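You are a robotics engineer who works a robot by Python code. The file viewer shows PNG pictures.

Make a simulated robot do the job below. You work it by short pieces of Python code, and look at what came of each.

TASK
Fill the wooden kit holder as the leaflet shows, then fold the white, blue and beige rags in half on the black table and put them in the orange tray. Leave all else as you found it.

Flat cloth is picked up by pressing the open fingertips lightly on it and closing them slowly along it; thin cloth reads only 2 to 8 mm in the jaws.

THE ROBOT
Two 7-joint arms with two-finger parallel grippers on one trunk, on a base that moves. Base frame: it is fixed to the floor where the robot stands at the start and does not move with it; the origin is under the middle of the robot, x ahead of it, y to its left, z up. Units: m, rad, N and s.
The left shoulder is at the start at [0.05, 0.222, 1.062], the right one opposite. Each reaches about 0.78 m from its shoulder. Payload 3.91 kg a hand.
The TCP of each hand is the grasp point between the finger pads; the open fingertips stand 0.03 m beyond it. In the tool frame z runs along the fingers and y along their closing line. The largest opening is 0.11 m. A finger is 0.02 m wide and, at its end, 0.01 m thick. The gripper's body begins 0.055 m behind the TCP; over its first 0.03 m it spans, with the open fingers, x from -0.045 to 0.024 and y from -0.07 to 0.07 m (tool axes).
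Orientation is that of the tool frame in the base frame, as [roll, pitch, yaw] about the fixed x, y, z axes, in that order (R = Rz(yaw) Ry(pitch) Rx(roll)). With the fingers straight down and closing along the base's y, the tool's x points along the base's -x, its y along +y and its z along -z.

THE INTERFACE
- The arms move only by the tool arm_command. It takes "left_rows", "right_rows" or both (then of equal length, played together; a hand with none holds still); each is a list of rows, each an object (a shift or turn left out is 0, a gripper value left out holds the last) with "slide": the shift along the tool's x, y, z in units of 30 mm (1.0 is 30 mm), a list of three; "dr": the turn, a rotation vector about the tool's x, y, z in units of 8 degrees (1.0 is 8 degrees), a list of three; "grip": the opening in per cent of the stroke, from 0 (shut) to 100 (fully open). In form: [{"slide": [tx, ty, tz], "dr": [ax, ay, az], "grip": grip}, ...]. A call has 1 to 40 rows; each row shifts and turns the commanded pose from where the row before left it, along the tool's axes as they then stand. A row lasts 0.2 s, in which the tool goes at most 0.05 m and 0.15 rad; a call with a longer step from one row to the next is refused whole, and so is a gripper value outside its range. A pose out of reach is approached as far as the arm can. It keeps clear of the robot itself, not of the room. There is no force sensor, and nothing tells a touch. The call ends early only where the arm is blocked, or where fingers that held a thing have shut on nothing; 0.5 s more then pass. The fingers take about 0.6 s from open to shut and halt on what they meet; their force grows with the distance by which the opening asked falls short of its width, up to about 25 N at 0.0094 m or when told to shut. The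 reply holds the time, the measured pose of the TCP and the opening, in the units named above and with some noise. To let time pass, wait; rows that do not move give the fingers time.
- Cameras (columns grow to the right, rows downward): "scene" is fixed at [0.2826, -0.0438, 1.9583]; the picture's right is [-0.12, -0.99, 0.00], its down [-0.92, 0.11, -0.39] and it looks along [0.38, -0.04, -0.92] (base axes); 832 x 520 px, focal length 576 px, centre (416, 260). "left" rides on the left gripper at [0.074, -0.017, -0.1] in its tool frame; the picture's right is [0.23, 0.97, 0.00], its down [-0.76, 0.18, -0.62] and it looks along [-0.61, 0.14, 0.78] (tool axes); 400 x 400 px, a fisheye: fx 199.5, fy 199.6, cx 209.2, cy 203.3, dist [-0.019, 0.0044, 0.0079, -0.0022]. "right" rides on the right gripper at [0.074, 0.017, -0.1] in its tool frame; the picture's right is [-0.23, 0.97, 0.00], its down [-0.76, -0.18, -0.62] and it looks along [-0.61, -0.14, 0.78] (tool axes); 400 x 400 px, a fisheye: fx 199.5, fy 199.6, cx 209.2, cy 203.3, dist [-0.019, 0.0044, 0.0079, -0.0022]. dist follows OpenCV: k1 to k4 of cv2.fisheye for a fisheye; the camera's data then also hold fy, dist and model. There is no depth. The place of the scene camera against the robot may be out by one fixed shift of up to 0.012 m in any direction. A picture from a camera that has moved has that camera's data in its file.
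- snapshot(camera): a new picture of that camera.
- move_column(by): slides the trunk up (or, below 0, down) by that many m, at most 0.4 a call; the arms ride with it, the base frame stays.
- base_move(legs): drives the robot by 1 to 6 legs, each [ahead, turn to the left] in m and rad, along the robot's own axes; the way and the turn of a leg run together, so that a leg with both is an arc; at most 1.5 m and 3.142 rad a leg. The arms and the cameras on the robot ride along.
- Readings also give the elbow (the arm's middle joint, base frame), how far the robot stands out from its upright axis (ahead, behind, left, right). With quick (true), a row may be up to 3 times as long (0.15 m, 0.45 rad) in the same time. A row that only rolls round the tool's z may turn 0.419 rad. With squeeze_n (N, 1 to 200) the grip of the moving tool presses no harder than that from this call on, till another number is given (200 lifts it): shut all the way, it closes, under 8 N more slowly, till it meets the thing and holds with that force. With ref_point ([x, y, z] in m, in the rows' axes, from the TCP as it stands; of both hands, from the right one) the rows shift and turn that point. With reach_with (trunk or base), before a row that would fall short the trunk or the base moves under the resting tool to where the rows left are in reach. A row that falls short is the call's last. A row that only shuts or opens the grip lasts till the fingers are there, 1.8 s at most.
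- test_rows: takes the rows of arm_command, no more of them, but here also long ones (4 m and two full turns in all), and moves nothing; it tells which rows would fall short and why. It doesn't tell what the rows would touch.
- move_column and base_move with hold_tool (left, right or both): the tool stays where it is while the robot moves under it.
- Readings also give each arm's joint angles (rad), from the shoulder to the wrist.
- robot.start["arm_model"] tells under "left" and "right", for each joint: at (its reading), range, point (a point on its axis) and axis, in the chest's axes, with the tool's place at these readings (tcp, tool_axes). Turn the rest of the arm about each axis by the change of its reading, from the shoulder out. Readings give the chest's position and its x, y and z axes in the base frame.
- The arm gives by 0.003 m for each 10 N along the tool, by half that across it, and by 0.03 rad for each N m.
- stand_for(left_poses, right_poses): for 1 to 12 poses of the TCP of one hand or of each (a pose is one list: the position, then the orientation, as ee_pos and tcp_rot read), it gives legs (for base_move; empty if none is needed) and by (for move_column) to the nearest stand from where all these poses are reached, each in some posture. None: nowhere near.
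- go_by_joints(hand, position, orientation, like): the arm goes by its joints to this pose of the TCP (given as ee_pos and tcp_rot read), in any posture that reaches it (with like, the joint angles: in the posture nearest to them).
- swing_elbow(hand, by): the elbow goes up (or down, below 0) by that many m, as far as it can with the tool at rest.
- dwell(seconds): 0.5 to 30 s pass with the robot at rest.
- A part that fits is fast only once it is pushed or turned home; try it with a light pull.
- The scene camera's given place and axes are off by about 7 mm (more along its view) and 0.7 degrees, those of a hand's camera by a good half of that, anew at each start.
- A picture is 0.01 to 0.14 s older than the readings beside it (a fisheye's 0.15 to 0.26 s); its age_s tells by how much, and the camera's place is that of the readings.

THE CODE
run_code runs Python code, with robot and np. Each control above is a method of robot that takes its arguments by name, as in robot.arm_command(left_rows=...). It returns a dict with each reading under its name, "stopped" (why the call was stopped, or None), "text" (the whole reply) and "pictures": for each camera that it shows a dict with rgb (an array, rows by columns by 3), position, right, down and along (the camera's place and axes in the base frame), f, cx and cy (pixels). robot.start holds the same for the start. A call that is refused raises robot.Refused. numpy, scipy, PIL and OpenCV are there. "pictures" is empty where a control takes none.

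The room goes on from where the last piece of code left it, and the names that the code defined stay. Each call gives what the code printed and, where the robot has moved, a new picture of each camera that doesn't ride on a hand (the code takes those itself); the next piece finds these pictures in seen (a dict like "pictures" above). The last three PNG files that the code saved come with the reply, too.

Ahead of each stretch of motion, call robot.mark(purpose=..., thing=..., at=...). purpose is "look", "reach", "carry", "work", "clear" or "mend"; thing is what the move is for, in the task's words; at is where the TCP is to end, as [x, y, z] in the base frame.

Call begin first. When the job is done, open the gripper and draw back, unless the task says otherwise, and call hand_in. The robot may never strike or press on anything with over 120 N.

Request:
begin()

```text
The code runs in /workdir/runs/start0.
clock: 0.0
left_ee_pos: [0.4648, 0.0306, 1.0301]
left_tcp_rot: [3.142, 0.0, -3.14]
left_width: 0.1099
left_joint angles: [1.868, 0.248, -1.468, 1.344, -1.325, 1.801, -2.002]
left_elbow: [0.33, 0.276, 1.15]
right_ee_pos: [0.3435, -0.3502, 0.9792]
right_tcp_rot: [-3.142, 0.0, -3.14]
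right_width: 0.1099
right_joint angles: [-0.168, 2.016, 0.302, 2.053, 2.012, -1.468, 0.562]
right_elbow: [0.091, -0.488, 1.19]
trunk travel left (down, up): [-0.304, 0.179]
robot x, y, heading: [-0.0012, 0.0014, 0.002]
stands out: [0.51, 0.29, 0.34, 0.56]
chest position: [-0.0, 0.0, 1.0619]
chest axes: [[1.0, 0.0, 0.0], [0.0, 1.0, 0.0], [0.0, 0.0, 1.0]]
at 0 s; pictures: scene
```

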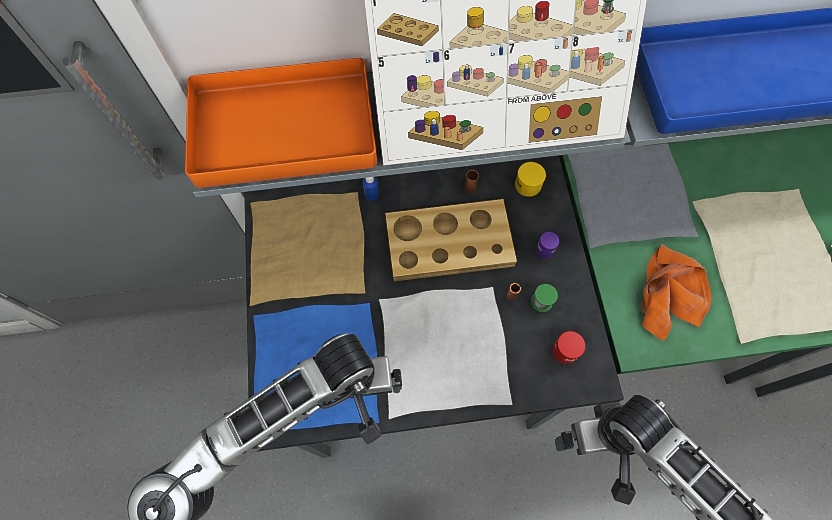

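```python
from PIL import Image
import cv2, json
print(robot.start.keys())
print(robot.start['arm_model'])
s=robot.snapshot(camera='scene'); p=s['pictures']['scene']
print({k:v for k,v in p.items() if k!='rgb'})
S0=p
Image.fromarray(p['rgb']).save('s0.png')
Image.fromarray(p['rgb'][0:175,360:650]).resize((1450,875),Image.LANCZOS).save('leaf.png')
l=robot.snapshot(camera='left')['pictures']['left']; r=robot.snapshot(camera='right')['pictures']['right']
print({k:v for k,v in l.items() if k!='rgb'})
Image.fromarray(np.hstack([l['rgb'],r['rgb']])).resize((1600,800),Image.LANCZOS).save('h.png')
Image.fromarray(p['rgb'][150:440,230:630]).resize((1600,1160),Image.LANCZOS).save('tab.png')
```

```text
dict_keys(['stopped', 'text', 'clock', 'left_ee_pos', 'left_tcp_rot', 'left_width', 'left_joint angles', 'left_elbow', 'right_ee_pos', 'right_tcp_rot', 'right_width', 'right_joint angles', 'right_elbow', 'trunk travel left (down, up)', 'robot x, y, heading', 'stands out', 'chest position', 'chest axes', 'pictures', 'arm_model'])
{'left': {'at': [1.86698, 0.24819, -1.46852, 1.34303, -1.32505, 1.80083, -2.00189], 'range': [[-1.15192, 2.96706], [-0.40143, 2.56563], [-2.56563, 2.56563], [0.03491, 2.51327], [-2.86234, 2.86234], [-2.00713, 2.00713], [-3.00197, 3.00197]], 'point': [[0.05, 0.1578, 0.0], [0.05, 0.2222, 0.0], [0.1328, 0.2442, 0.0253], [0.33, 0.276, 0.0876], [0.3847, 0.2037, 0.1134], [0.4646, 0.0306, 0.1581], [0.4647, 0.0306, 0.1031]], 'axis': [[0.0, -1.0, 0.0], [-0.2918, 0.0, 0.9565], [-0.9272, -0.2456, -0.2829], [0.3143, -0.099, -0.9442], [-0.4079, 0.884, -0.2285], [0.9079, 0.4191, 0.0005], [-0.0007, 0.0002, 1.0]], 'slides': [False, False, False, False, False, False, False], 'tcp': [0.4648, 0.0306, -0.0319], 'tool_axes': [[-1.0, -0.0013, -0.0007], [-0.0013, 1.0, -0.0002], [0.0007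, -0.0002, -1.0]]}, 'right': {'at': [-0.16703, 2.01551, 0.30159, 2.05251, 2.01184, -1.46817, 0.56235], 'range': [[-1.15192, 2.96706], [-0.40143, 2.56563], [-2.56563, 2.56563], [0.03491, 2.51327], [-2.86234, 2.86234], [-2.00713, 2.00713], [-3.00197, 3.00197]], 'point': [[0.05, -0.1578, 0.0], [0.05, -0.2222, 0.0], [0.0564, -0.3028, 0.0379], [0.091, -0.4883, 0.1284], [0.1789, -0.4542, 0.1274], [0.3436, -0.3501, 0.1072], [0.3435, -0.3501, 0.0522]], 'axis': [[0.0, -1.0, 0.0], [-0.9861, 0.0, 0.1662], [0.0715, -0.9027, 0.4243], [-0.1496, 0.4108, 0.8993], [0.8408, 0.5315, -0.1029], [0.5344, -0.8453, 0.0004], [-0.0002, -0.0006, -1.0]], 'slides': [False, False, False, False, False, False, False], 'tcp': [0.3435, -0.3502, -0.0828], 'tool_axes': [[-1.0, -0.0013, 0.0002], [-0.0013, 1.0, -0.0006], [-0.0002, -0.0006, -1.0]]}}
{'position': array([ 0.2826, -0.0438,  1.9583]), 'right': array([-0.1157, -0.9933,  0.    ]), 'down': array([-0.9163,  0.1067, -0.386 ]), 'along': array([ 0.3834, -0.0447, -0.9225]), 'f': 576.3, 'cx': 416.0, 'cy': 260.0, 'age_s': 0.047}
{'position': array([0.3897, 0.013 , 1.1305]), 'right': array([-0.231,  0.973,  0.001]), 'down': array([0.7615, 0.1801, 0.6227]), 'along': array([ 0.6056,  0.1446, -0.7825]), 'f': 199.5, 'cx': 209.2, 'cy': 203.3, 'fy': 199.6, 'dist': array([-0.019 ,  0.0044,  0.0079, -0.0022]), 'model': 'fisheye', 'age_s': 0.219}
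at 0 s; pictures: leaf.png, h.png, tab.png
```

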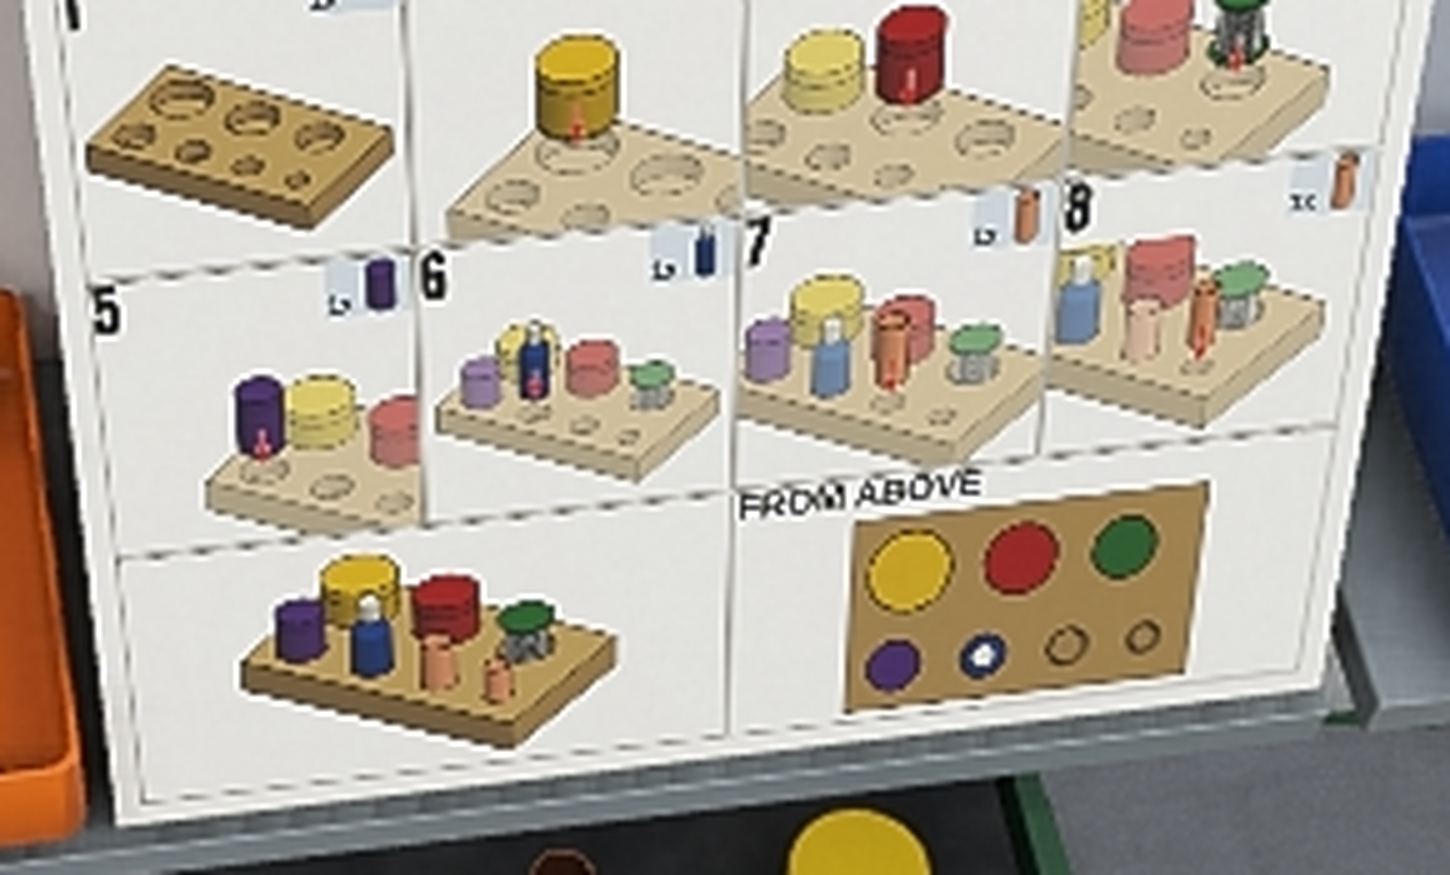

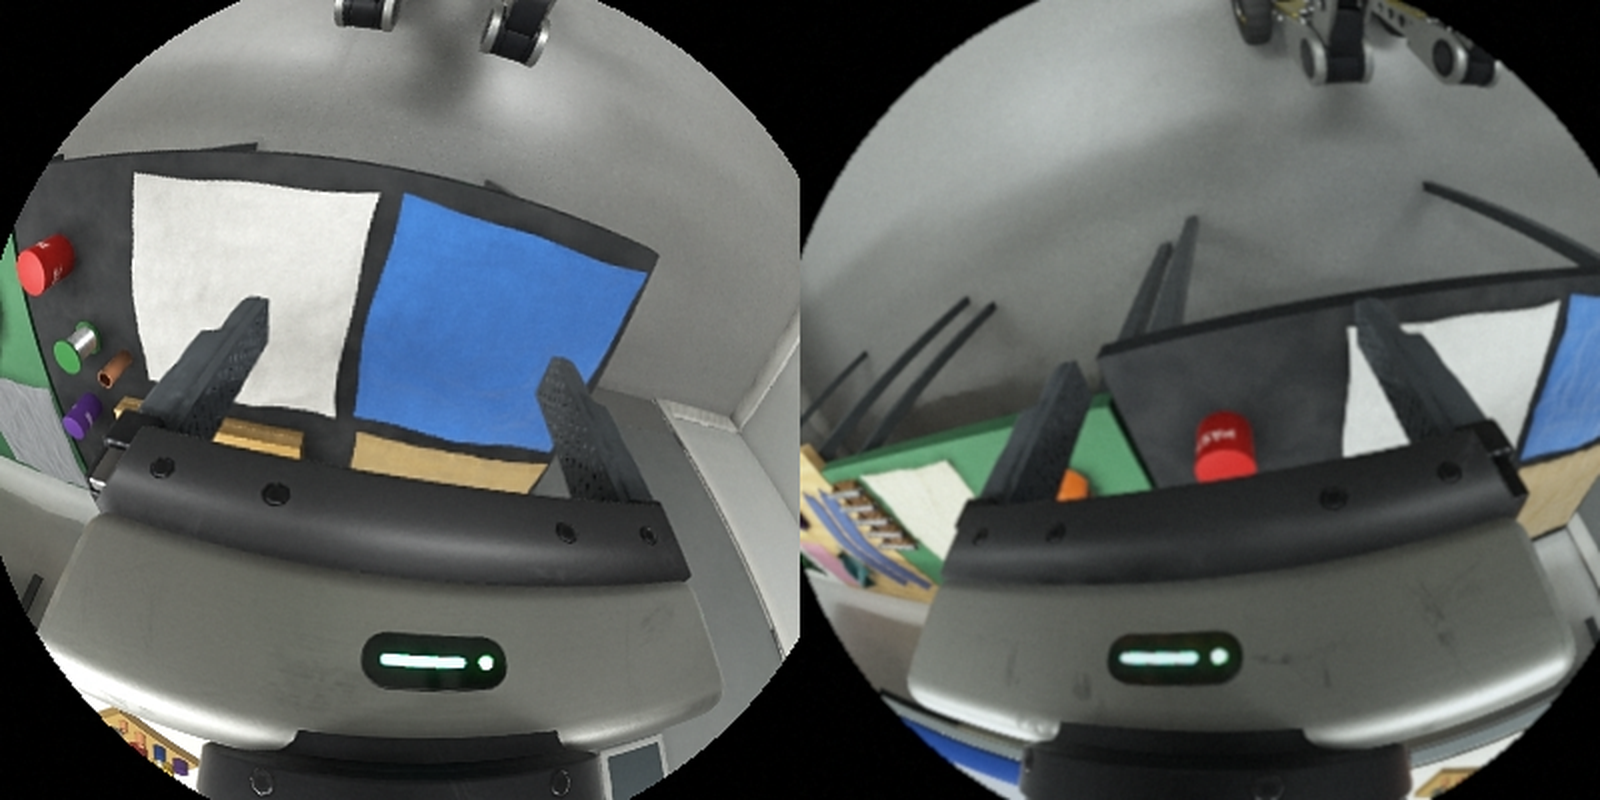

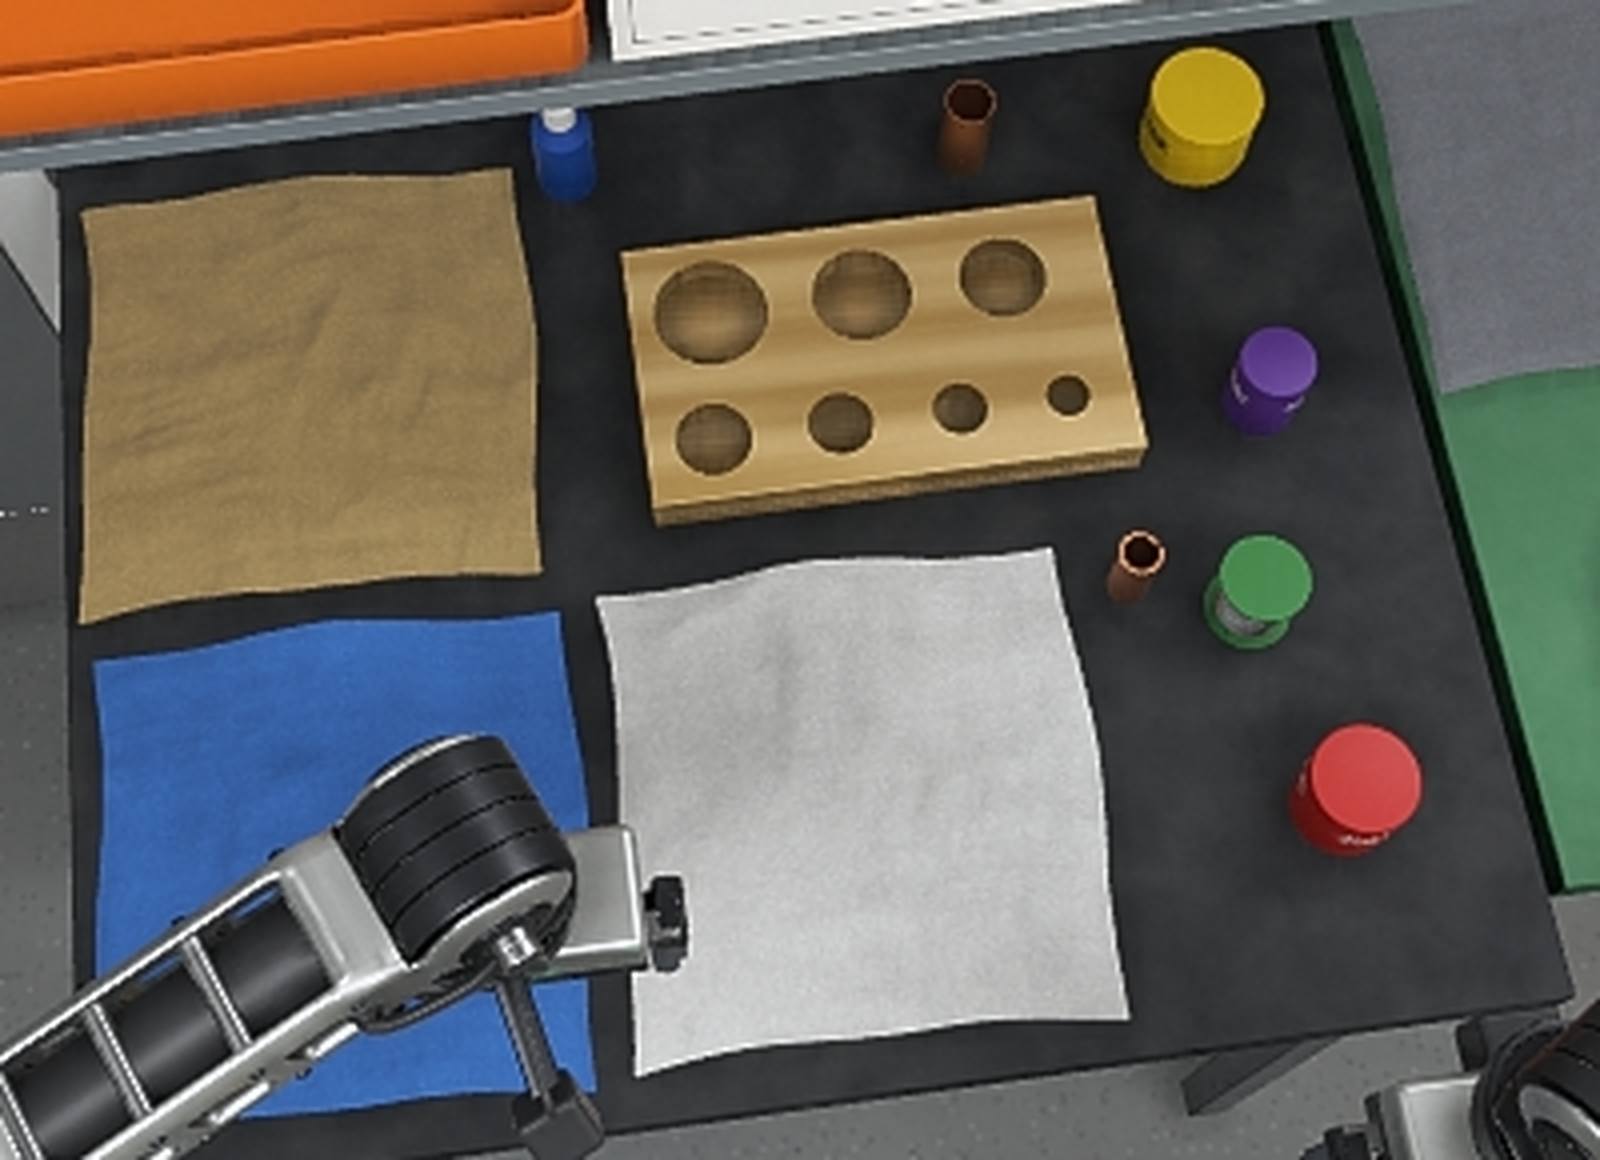

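```python
from scipy.spatial.transform import Rotation as Rot
from scipy.optimize import least_squares
def ray(p,u,v):
    if p.get('model')=='fisheye':
        K=np.array([[p['f'],0,p['cx']],[0,p['fy'],p['cy']],[0,0,1.]])
        x=(u-p['cx'])/p['f']; y=(v-p['cy'])/p['fy']; td=np.hypot(x,y); k=p['dist']; t=td
        for _ in range(20):
            f=t*(1+k[0]*t**2+k[1]*t**4+k[2]*t**6+k[3]*t**8)-td
            t-=f/(1+3*k[0]*t**2+5*k[1]*t**4+7*k[2]*t**6+9*k[3]*t**8)
        s=np.sin(t)/max(td,1e-9); d=np.array([x*s,y*s,np.cos(t)])
    else: d=np.array([(u-p['cx'])/p['f'],(v-p['cy'])/p['f'],1.])
    d=d[0]*np.array(p['right'])+d[1]*np.array(p['down'])+d[2]*np.array(p['along'])
    return np.array(p['position']),d/np.linalg.norm(d)
def proj(p,P):
    P=np.asarray(P,float); d=P-np.array(p['position'])
    x=d@np.array(p['right']); y=d@np.array(p['down']); z=d@np.array(p['along'])
    if p.get('model')=='fisheye':
        r=np.hypot(x,y); t=np.arctan2(r,z); k=p['dist']
        td=t*(1+k[0]*t**2+k[1]*t**4+k[2]*t**6+k[3]*t**8)
        return np.stack([p['cx']+p['f']*td*x/r,p['cy']+p['fy']*td*y/r],-1)
    return np.stack([p['cx']+p['f']*x/z,p['cy']+p['f']*y/z],-1)
def onz(p,u,v,z):
    o,d=ray(p,u,v); return o+d*(z-o[2])/d[2]
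def tri(obs):
    A=np.zeros((3,3));b=np.zeros(3);rs=[]
    for p,u,v in obs:
        o,d=ray(p,u,v);M=np.eye(3)-np.outer(d,d);A+=M;b+=M@o;rs.append((o,M))
    X=np.linalg.solve(A,b); return X,[round(float(np.linalg.norm(M@(X-o))),4) for o,M in rs]
def snap(cam,n=4):
    ps=[robot.snapshot(camera=cam)['pictures'][cam] for _ in range(n)]
    p=dict(ps[-1]); p['rgb']=np.mean([q['rgb'].astype(float) for q in ps],0).round().astype(np.uint8)
    for k in ['position','right','down','along']: p[k]=np.mean([q[k] for q in ps],0)
    return p
from PIL import ImageDraw
def crop(p,u0,v0,u1,v1,s,name,pts=None,grid=True,gain=1.0):
    a=p['rgb'][v0:v1,u0:u1]
    if gain!=1: a=(255*(a/255.)**(1/gain)).astype(np.uint8)
    im=Image.fromarray(a).resize(((u1-u0)*s,(v1-v0)*s),Image.BICUBIC); d=ImageDraw.Draw(im)
    if grid:
        st=10 if s>=5 else 20 if s>=3 else 50
        for u in range(-(-u0//st)*st,u1,st):
            d.line([((u-u0+.5)*s,0),((u-u0+.5)*s,8)],fill='cyan'); d.text(((u-u0+.5)*s+2,8),str(u),fill='cyan')
        for v in range(-(-v0//st)*st,v1,st):
            d.line([(0,(v-v0+.5)*s),(8,(v-v0+.5)*s)],fill='cyan'); d.text((10,(v-v0+.5)*s-5),str(v),fill='cyan')
    if pts is not None:
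        for u,v in np.reshape(pts,(-1,2)):
            x=(u-u0+.5)*s;y=(v-v0+.5)*s; d.ellipse([x-1.2,y-1.2,x+1.2,y+1.2],fill='magenta')
    if name: im.save(name)
    return im
np.set_printoptions(precision=4,suppress=True,linewidth=150)
S0=snap('scene',6);L0=snap('left',6);R0=snap('right',6)
for a,b in [((389,419),(190,96)),((512.5,405),(66.5,86)),((379.2,299.5),(167,208)),((379,422.5),(201.5,96.5)),((370,303),(177,207.5)),((365.5,293),(177.5,215.5))]:
    print(tri([(S0,*a),(L0,*b)]))
print(tri([(S0,623,400),(R0,149.5,176)]))
print(tri([(S0,512.5,405),(R0,274,163.5)]),tri([(L0,66.5,86),(R0,274,163.5)]))
print(tri([(S0,389,419),(R0,380,150.5)]),tri([(L0,190,96),(R0,380,150.5)]))
crop(L0,0,70,200,250,7,'a.png');crop(R0,130,130,400,260,6,'b.png');crop(S0,360,150,600,380,6,'c.png',gain=1.3)
```

```text
(array([ 0.4394, -0.0078,  0.7846]), [0.0017, 0.0017])
(array([ 0.4381, -0.2556,  0.7856]), [0.002, 0.002])
(array([ 0.6847, -0.0126,  0.7944]), [0.0008, 0.0008])
(array([0.4318, 0.0112, 0.8136]), [0.0022, 0.0022])
(array([0.6804, 0.0085, 0.7913]), [0.0001, 0.0001])
(array([0.7034, 0.0144, 0.7923]), [0.0016, 0.0016])
(array([ 0.4223, -0.4824,  0.7691]), [0.0008, 0.0008])
(array([ 0.4374, -0.257 ,  0.7843]), [0.0015, 0.0015]) (array([ 0.4401, -0.2577,  0.7827]), [0.0005, 0.0005])
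(array([ 0.4398, -0.0089,  0.7837]), [0.0021, 0.0021]) (array([ 0.442 , -0.0079,  0.7823]), [0.0006, 0.0006])
at 0 s; pictures: a.png, b.png, c.png
```

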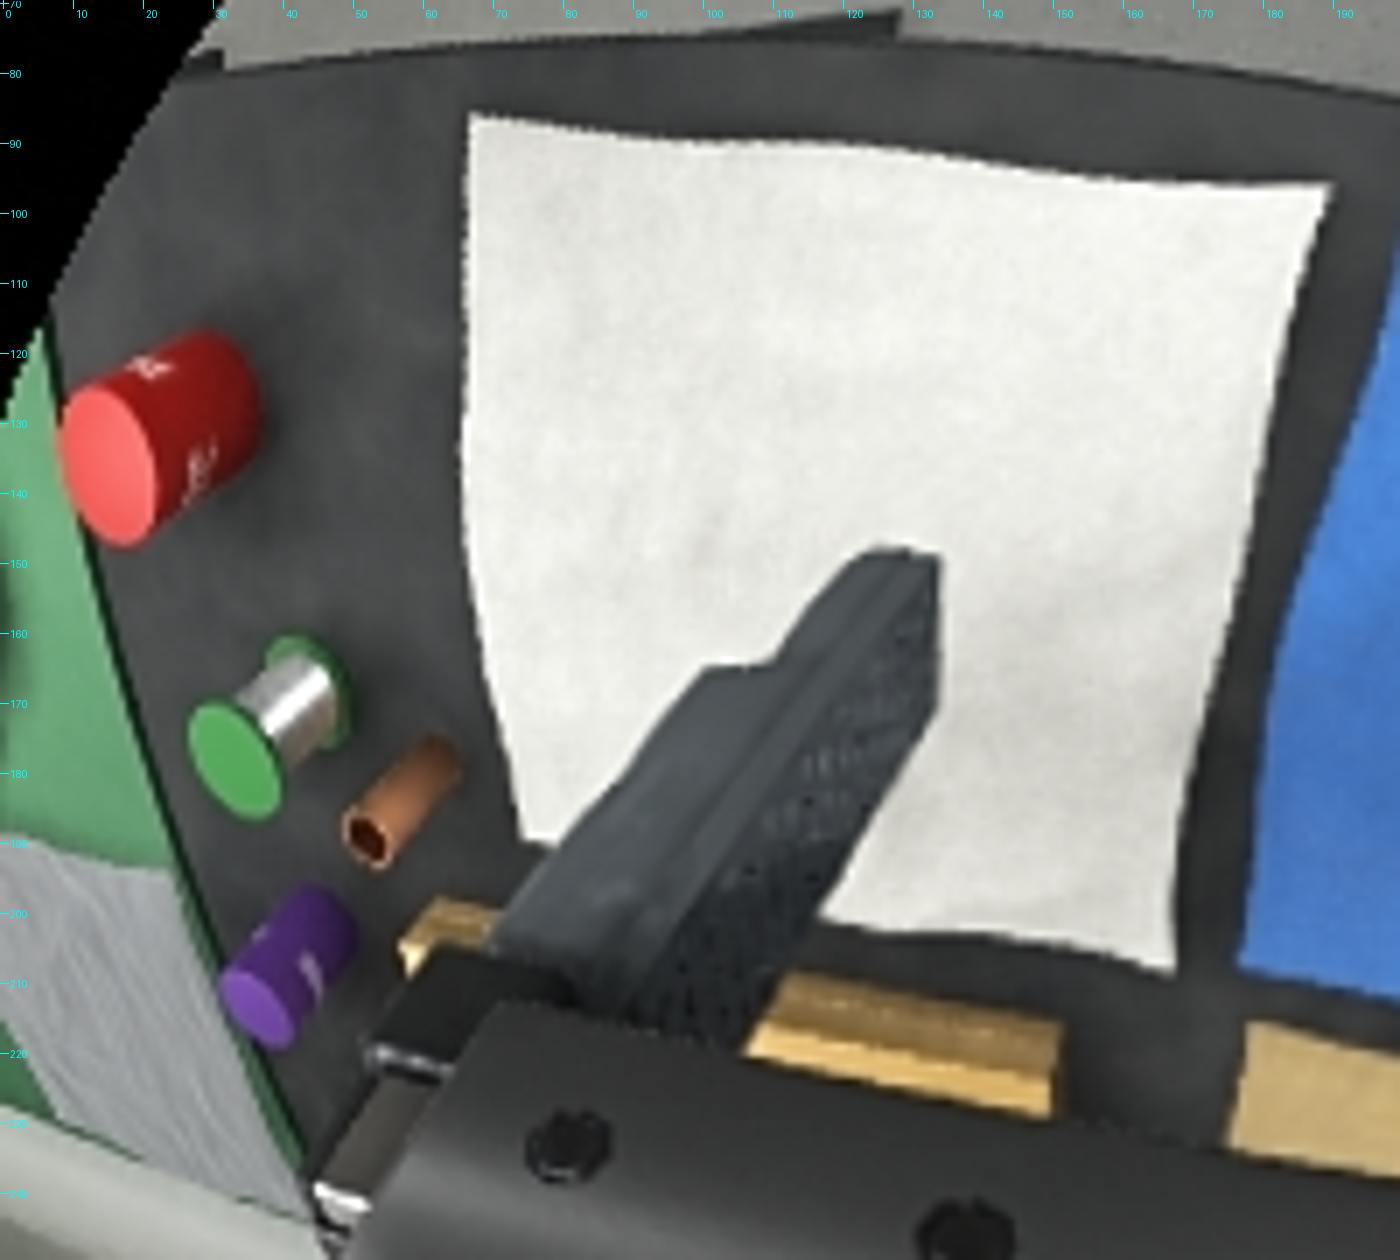

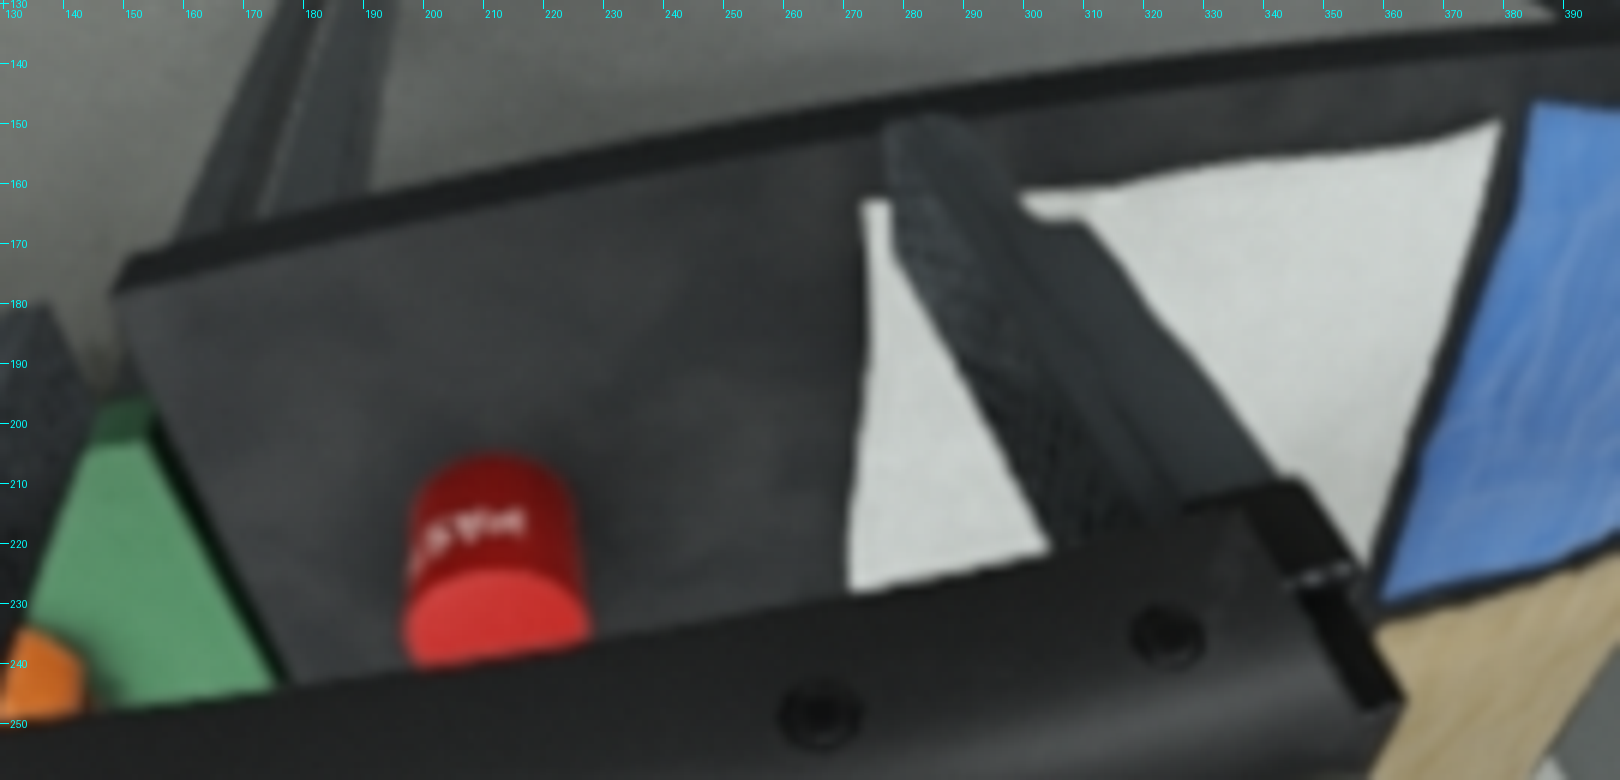

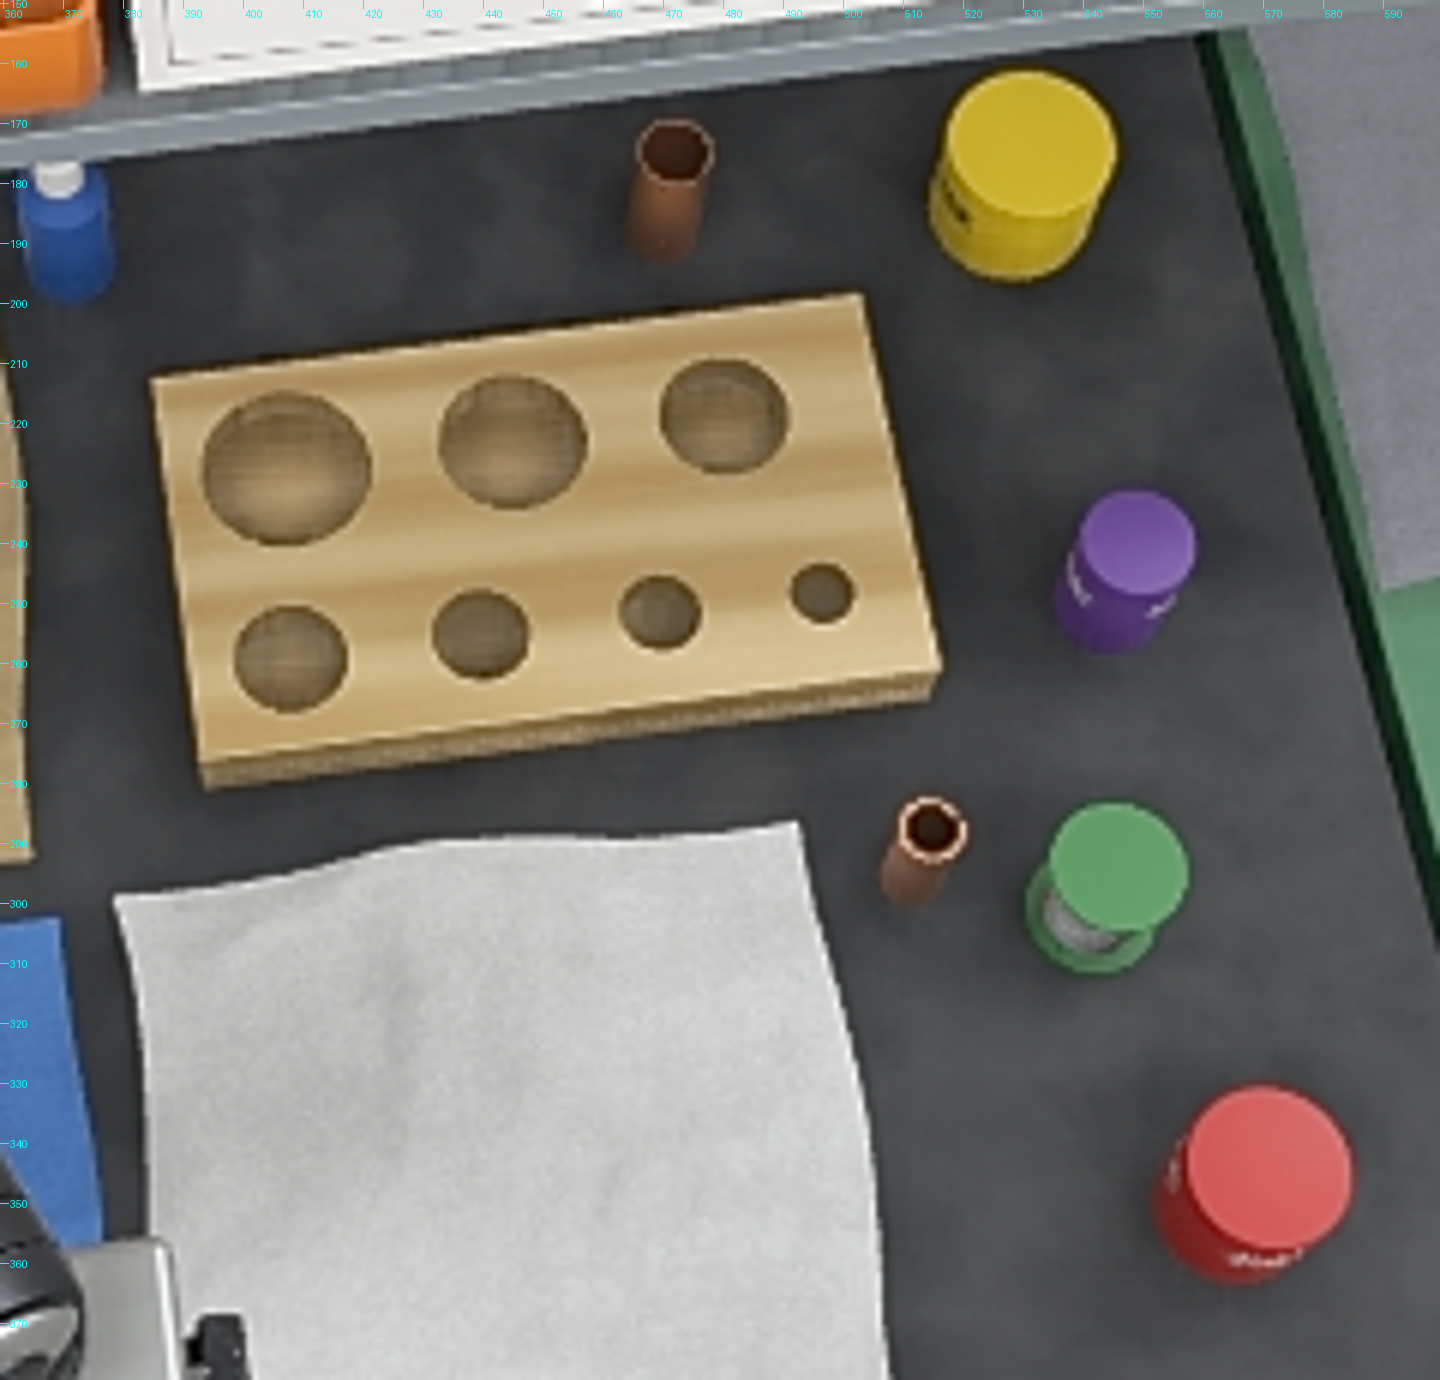

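```python
zt=0.785
def c6(x,y): return (360+x/6-.5,150+y/6-.5)
def a7(x,y): return (x/7-.5,70+y/7-.5)
print('red',tri([(S0,*c6(1270,1167)),(L0,*a7(110,467))]))
print('green',tri([(S0,*c6(1119,865)),(L0,*a7(235,760))]))
print('pipeS',tri([(S0,*c6(932,829)),(L0,*a7(367,839))]))
print('purple',tri([(S0,*c6(1138,541)),(L0,*a7(258,1012))]))
print('holder NL top',tri([(S0,*c6(199,762)),(L0,*a7(1054,1118))]))
print('holder NL bot',tri([(S0,*c6(205,792)),(L0,*a7(1064,1024))]))
print('holder NR top',tri([(S0,*c6(942,667)),(L0,*a7(399,945))]))
print('holder NR bot',tri([(S0,*c6(930,699)),(L0,*a7(438,897))]))
print('white FR',tri([(S0,*c6(799,822)),(L0,*a7(522,840))]))
for n,(x,y),z in [('yellow',(1032,142),.86),('pipeB',(675,151),.86),('bottle base',(72,270),.79),('h1',(287,469),.82),('h2',(513,442),.82),('h3',(724,416),.82),('h4',(291,658),.82),('h5',(481,634),.82),('h6',(660,612),.82),('h7',(823,593),.82)]:
    print(n,onz(S0,*c6(x,y),z))
crop(L0,0,280,200,400,7,'a.png');
im1=crop(R0,0,320,200,400,7,None); im2=crop(R0,200,320,400,400,7,None)
Image.fromarray(np.vstack([np.array(im1),np.array(im2)])).save('b.png')
crop(S0,170,0,700,260,3,'c.png',gain=1.2)
```

```text
red (array([ 0.5345, -0.3843,  0.8341]), [0.0007, 0.0007])
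green (array([ 0.6451, -0.3576,  0.8294]), [0.0004, 0.0004])
pipeS (array([ 0.6651, -0.2953,  0.8315]), [0.0003, 0.0003])
purple (array([ 0.762 , -0.3864,  0.8382]), [0.0, 0.0])
holder NL top (array([ 0.7184, -0.0438,  0.8352]), [0.0017, 0.0017])
holder NL bot (array([ 0.724 , -0.0478,  0.7879]), [0.0012, 0.0012])
holder NR top (array([ 0.7321, -0.3145,  0.8119]), [0.0004, 0.0004])
holder NR bot (array([ 0.7323, -0.3147,  0.7817]), [0.0, 0.0])
white FR (array([ 0.6877, -0.2574,  0.7897]), [0.0001, 0.0001])
yellow [ 0.9157 -0.374   0.86  ]
pipeB [ 0.9271 -0.2431  0.86  ]
bottle base [ 0.9428 -0.0174  0.79  ]
h1 [ 0.8342 -0.089   0.82  ]
h2 [ 0.8356 -0.1725  0.82  ]
h3 [ 0.8371 -0.251   0.82  ]
h4 [ 0.7596 -0.0822  0.82  ]
h5 [ 0.761  -0.1508  0.82  ]
h6 [ 0.7621 -0.2157  0.82  ]
h7 [ 0.7627 -0.2751  0.82  ]
at 0 s; pictures: a.png, b.png, c.png
```

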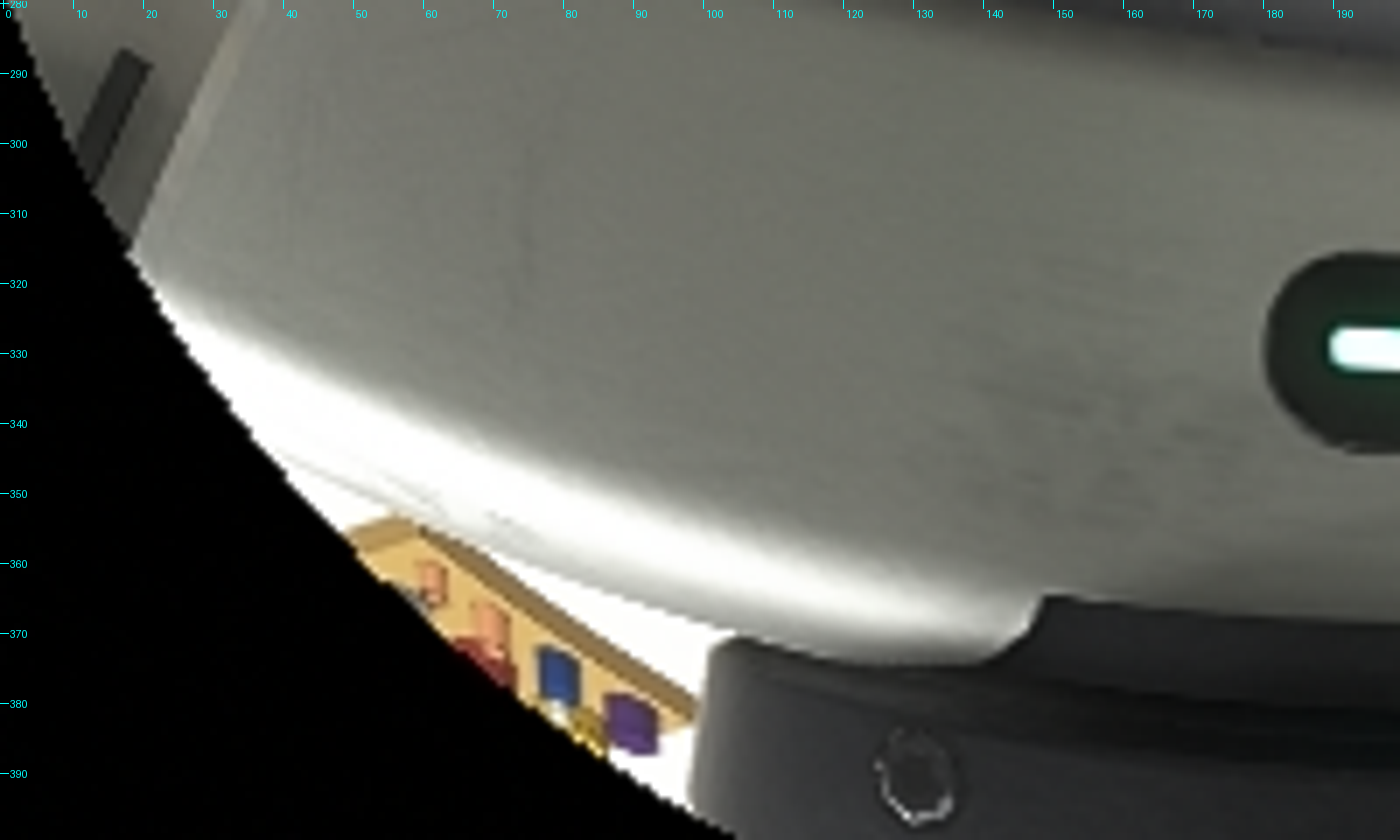

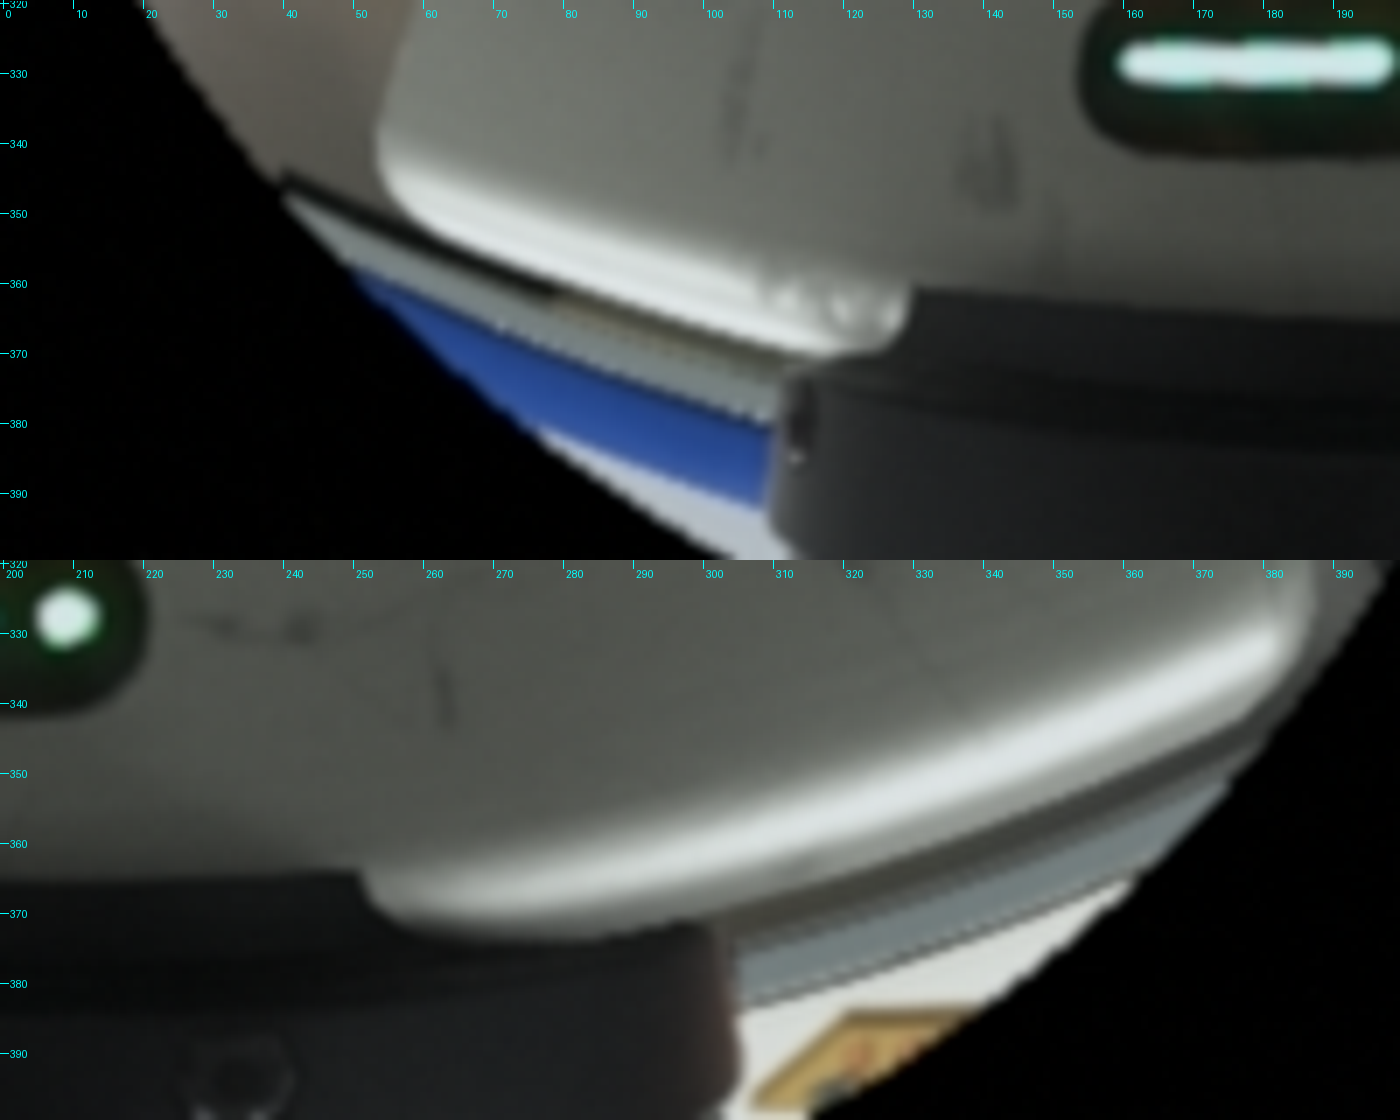

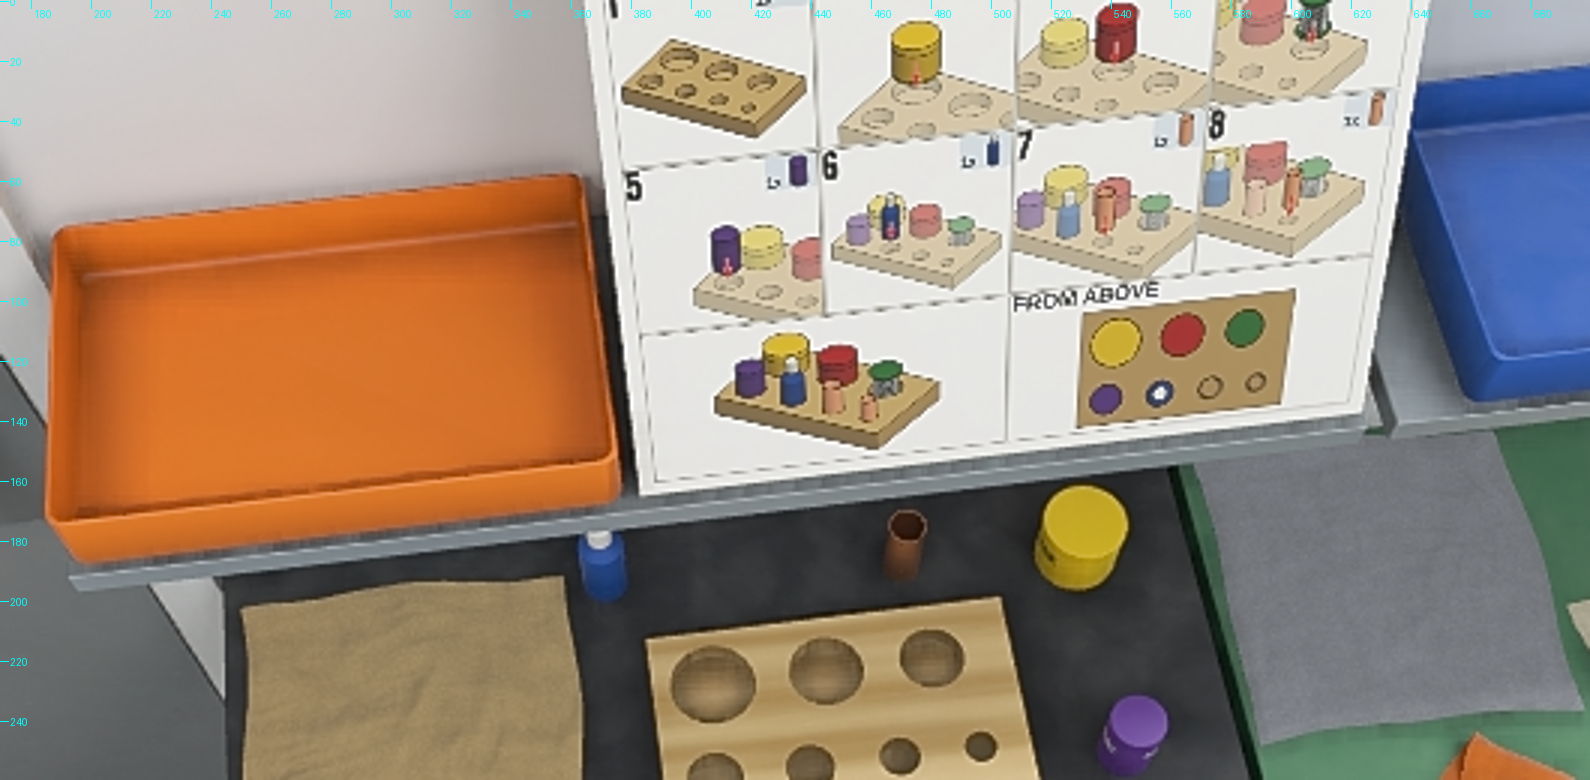

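```python
def plane(p,a,b):
    o,d1=ray(p,*a);_,d2=ray(p,*b);n=np.cross(d1,d2);return o,n/np.linalg.norm(n)
def hit(p,uv,pl):
    o,d=ray(p,*uv); return o+d*((pl[0]-o)@pl[1])/(d@pl[1])
def c3(x,y): return (170+x/3-.5,y/3-.5)
def b7(x,y): return (200+x/7-.5,320+(y-560)/7-.5)
bot=plane(S0,c3(80,590),c3(1180,465)); top=plane(S0,c3(72,577),c3(1180,445))
for q in [(735,955),(1000,880),(1225,780)]: print('bot',hit(R0,b7(*q),bot))
for q in [(742,996),(1000,918),(1150,860)]: print('top',hit(R0,b7(*q),top))
print('leaflet pic corner',tri([(S0,*c3(875,449)),(L0,402/7-.5,280+512/7-.5),(R0,*b7(845,1008))]))
print('leaflet pic corner',tri([(S0,*c3(940,383)),(R0,*b7(750,1105))]))
print('leaflet purple',tri([(S0,*c3(750,378)),(L0,632/7-.5,280+724/7-.5)]))
```

```text
bot [ 0.8079 -0.2276  1.0972]
bot [ 0.8049 -0.1301  1.0998]
bot [ 0.8045 -0.0334  1.098 ]
top [ 0.8104 -0.2268  1.1134]
top [ 0.8079 -0.1319  1.1141]
top [ 0.8059 -0.0712  1.1151]
leaflet pic corner (array([ 0.8177, -0.1882,  1.1327]), [0.0052, 0.0052, 0.0039])
leaflet pic corner (array([ 0.8403, -0.2221,  1.1591]), [0.0014, 0.0014])
leaflet purple (array([ 0.8424, -0.1166,  1.1763]), [0.0018, 0.0018])
at 0 s; pictures: none, as the robot has not moved
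```

```python
crop(L0,140,0,300,110,9,'a.png',gain=1.5);crop(R0,170,0,400,150,7,'b.png',gain=1.5);crop(S0,220,380,660,520,3,'c.png',gain=1.5)
```

```text
at 0 s; pictures: a.png, b.png, c.png
```

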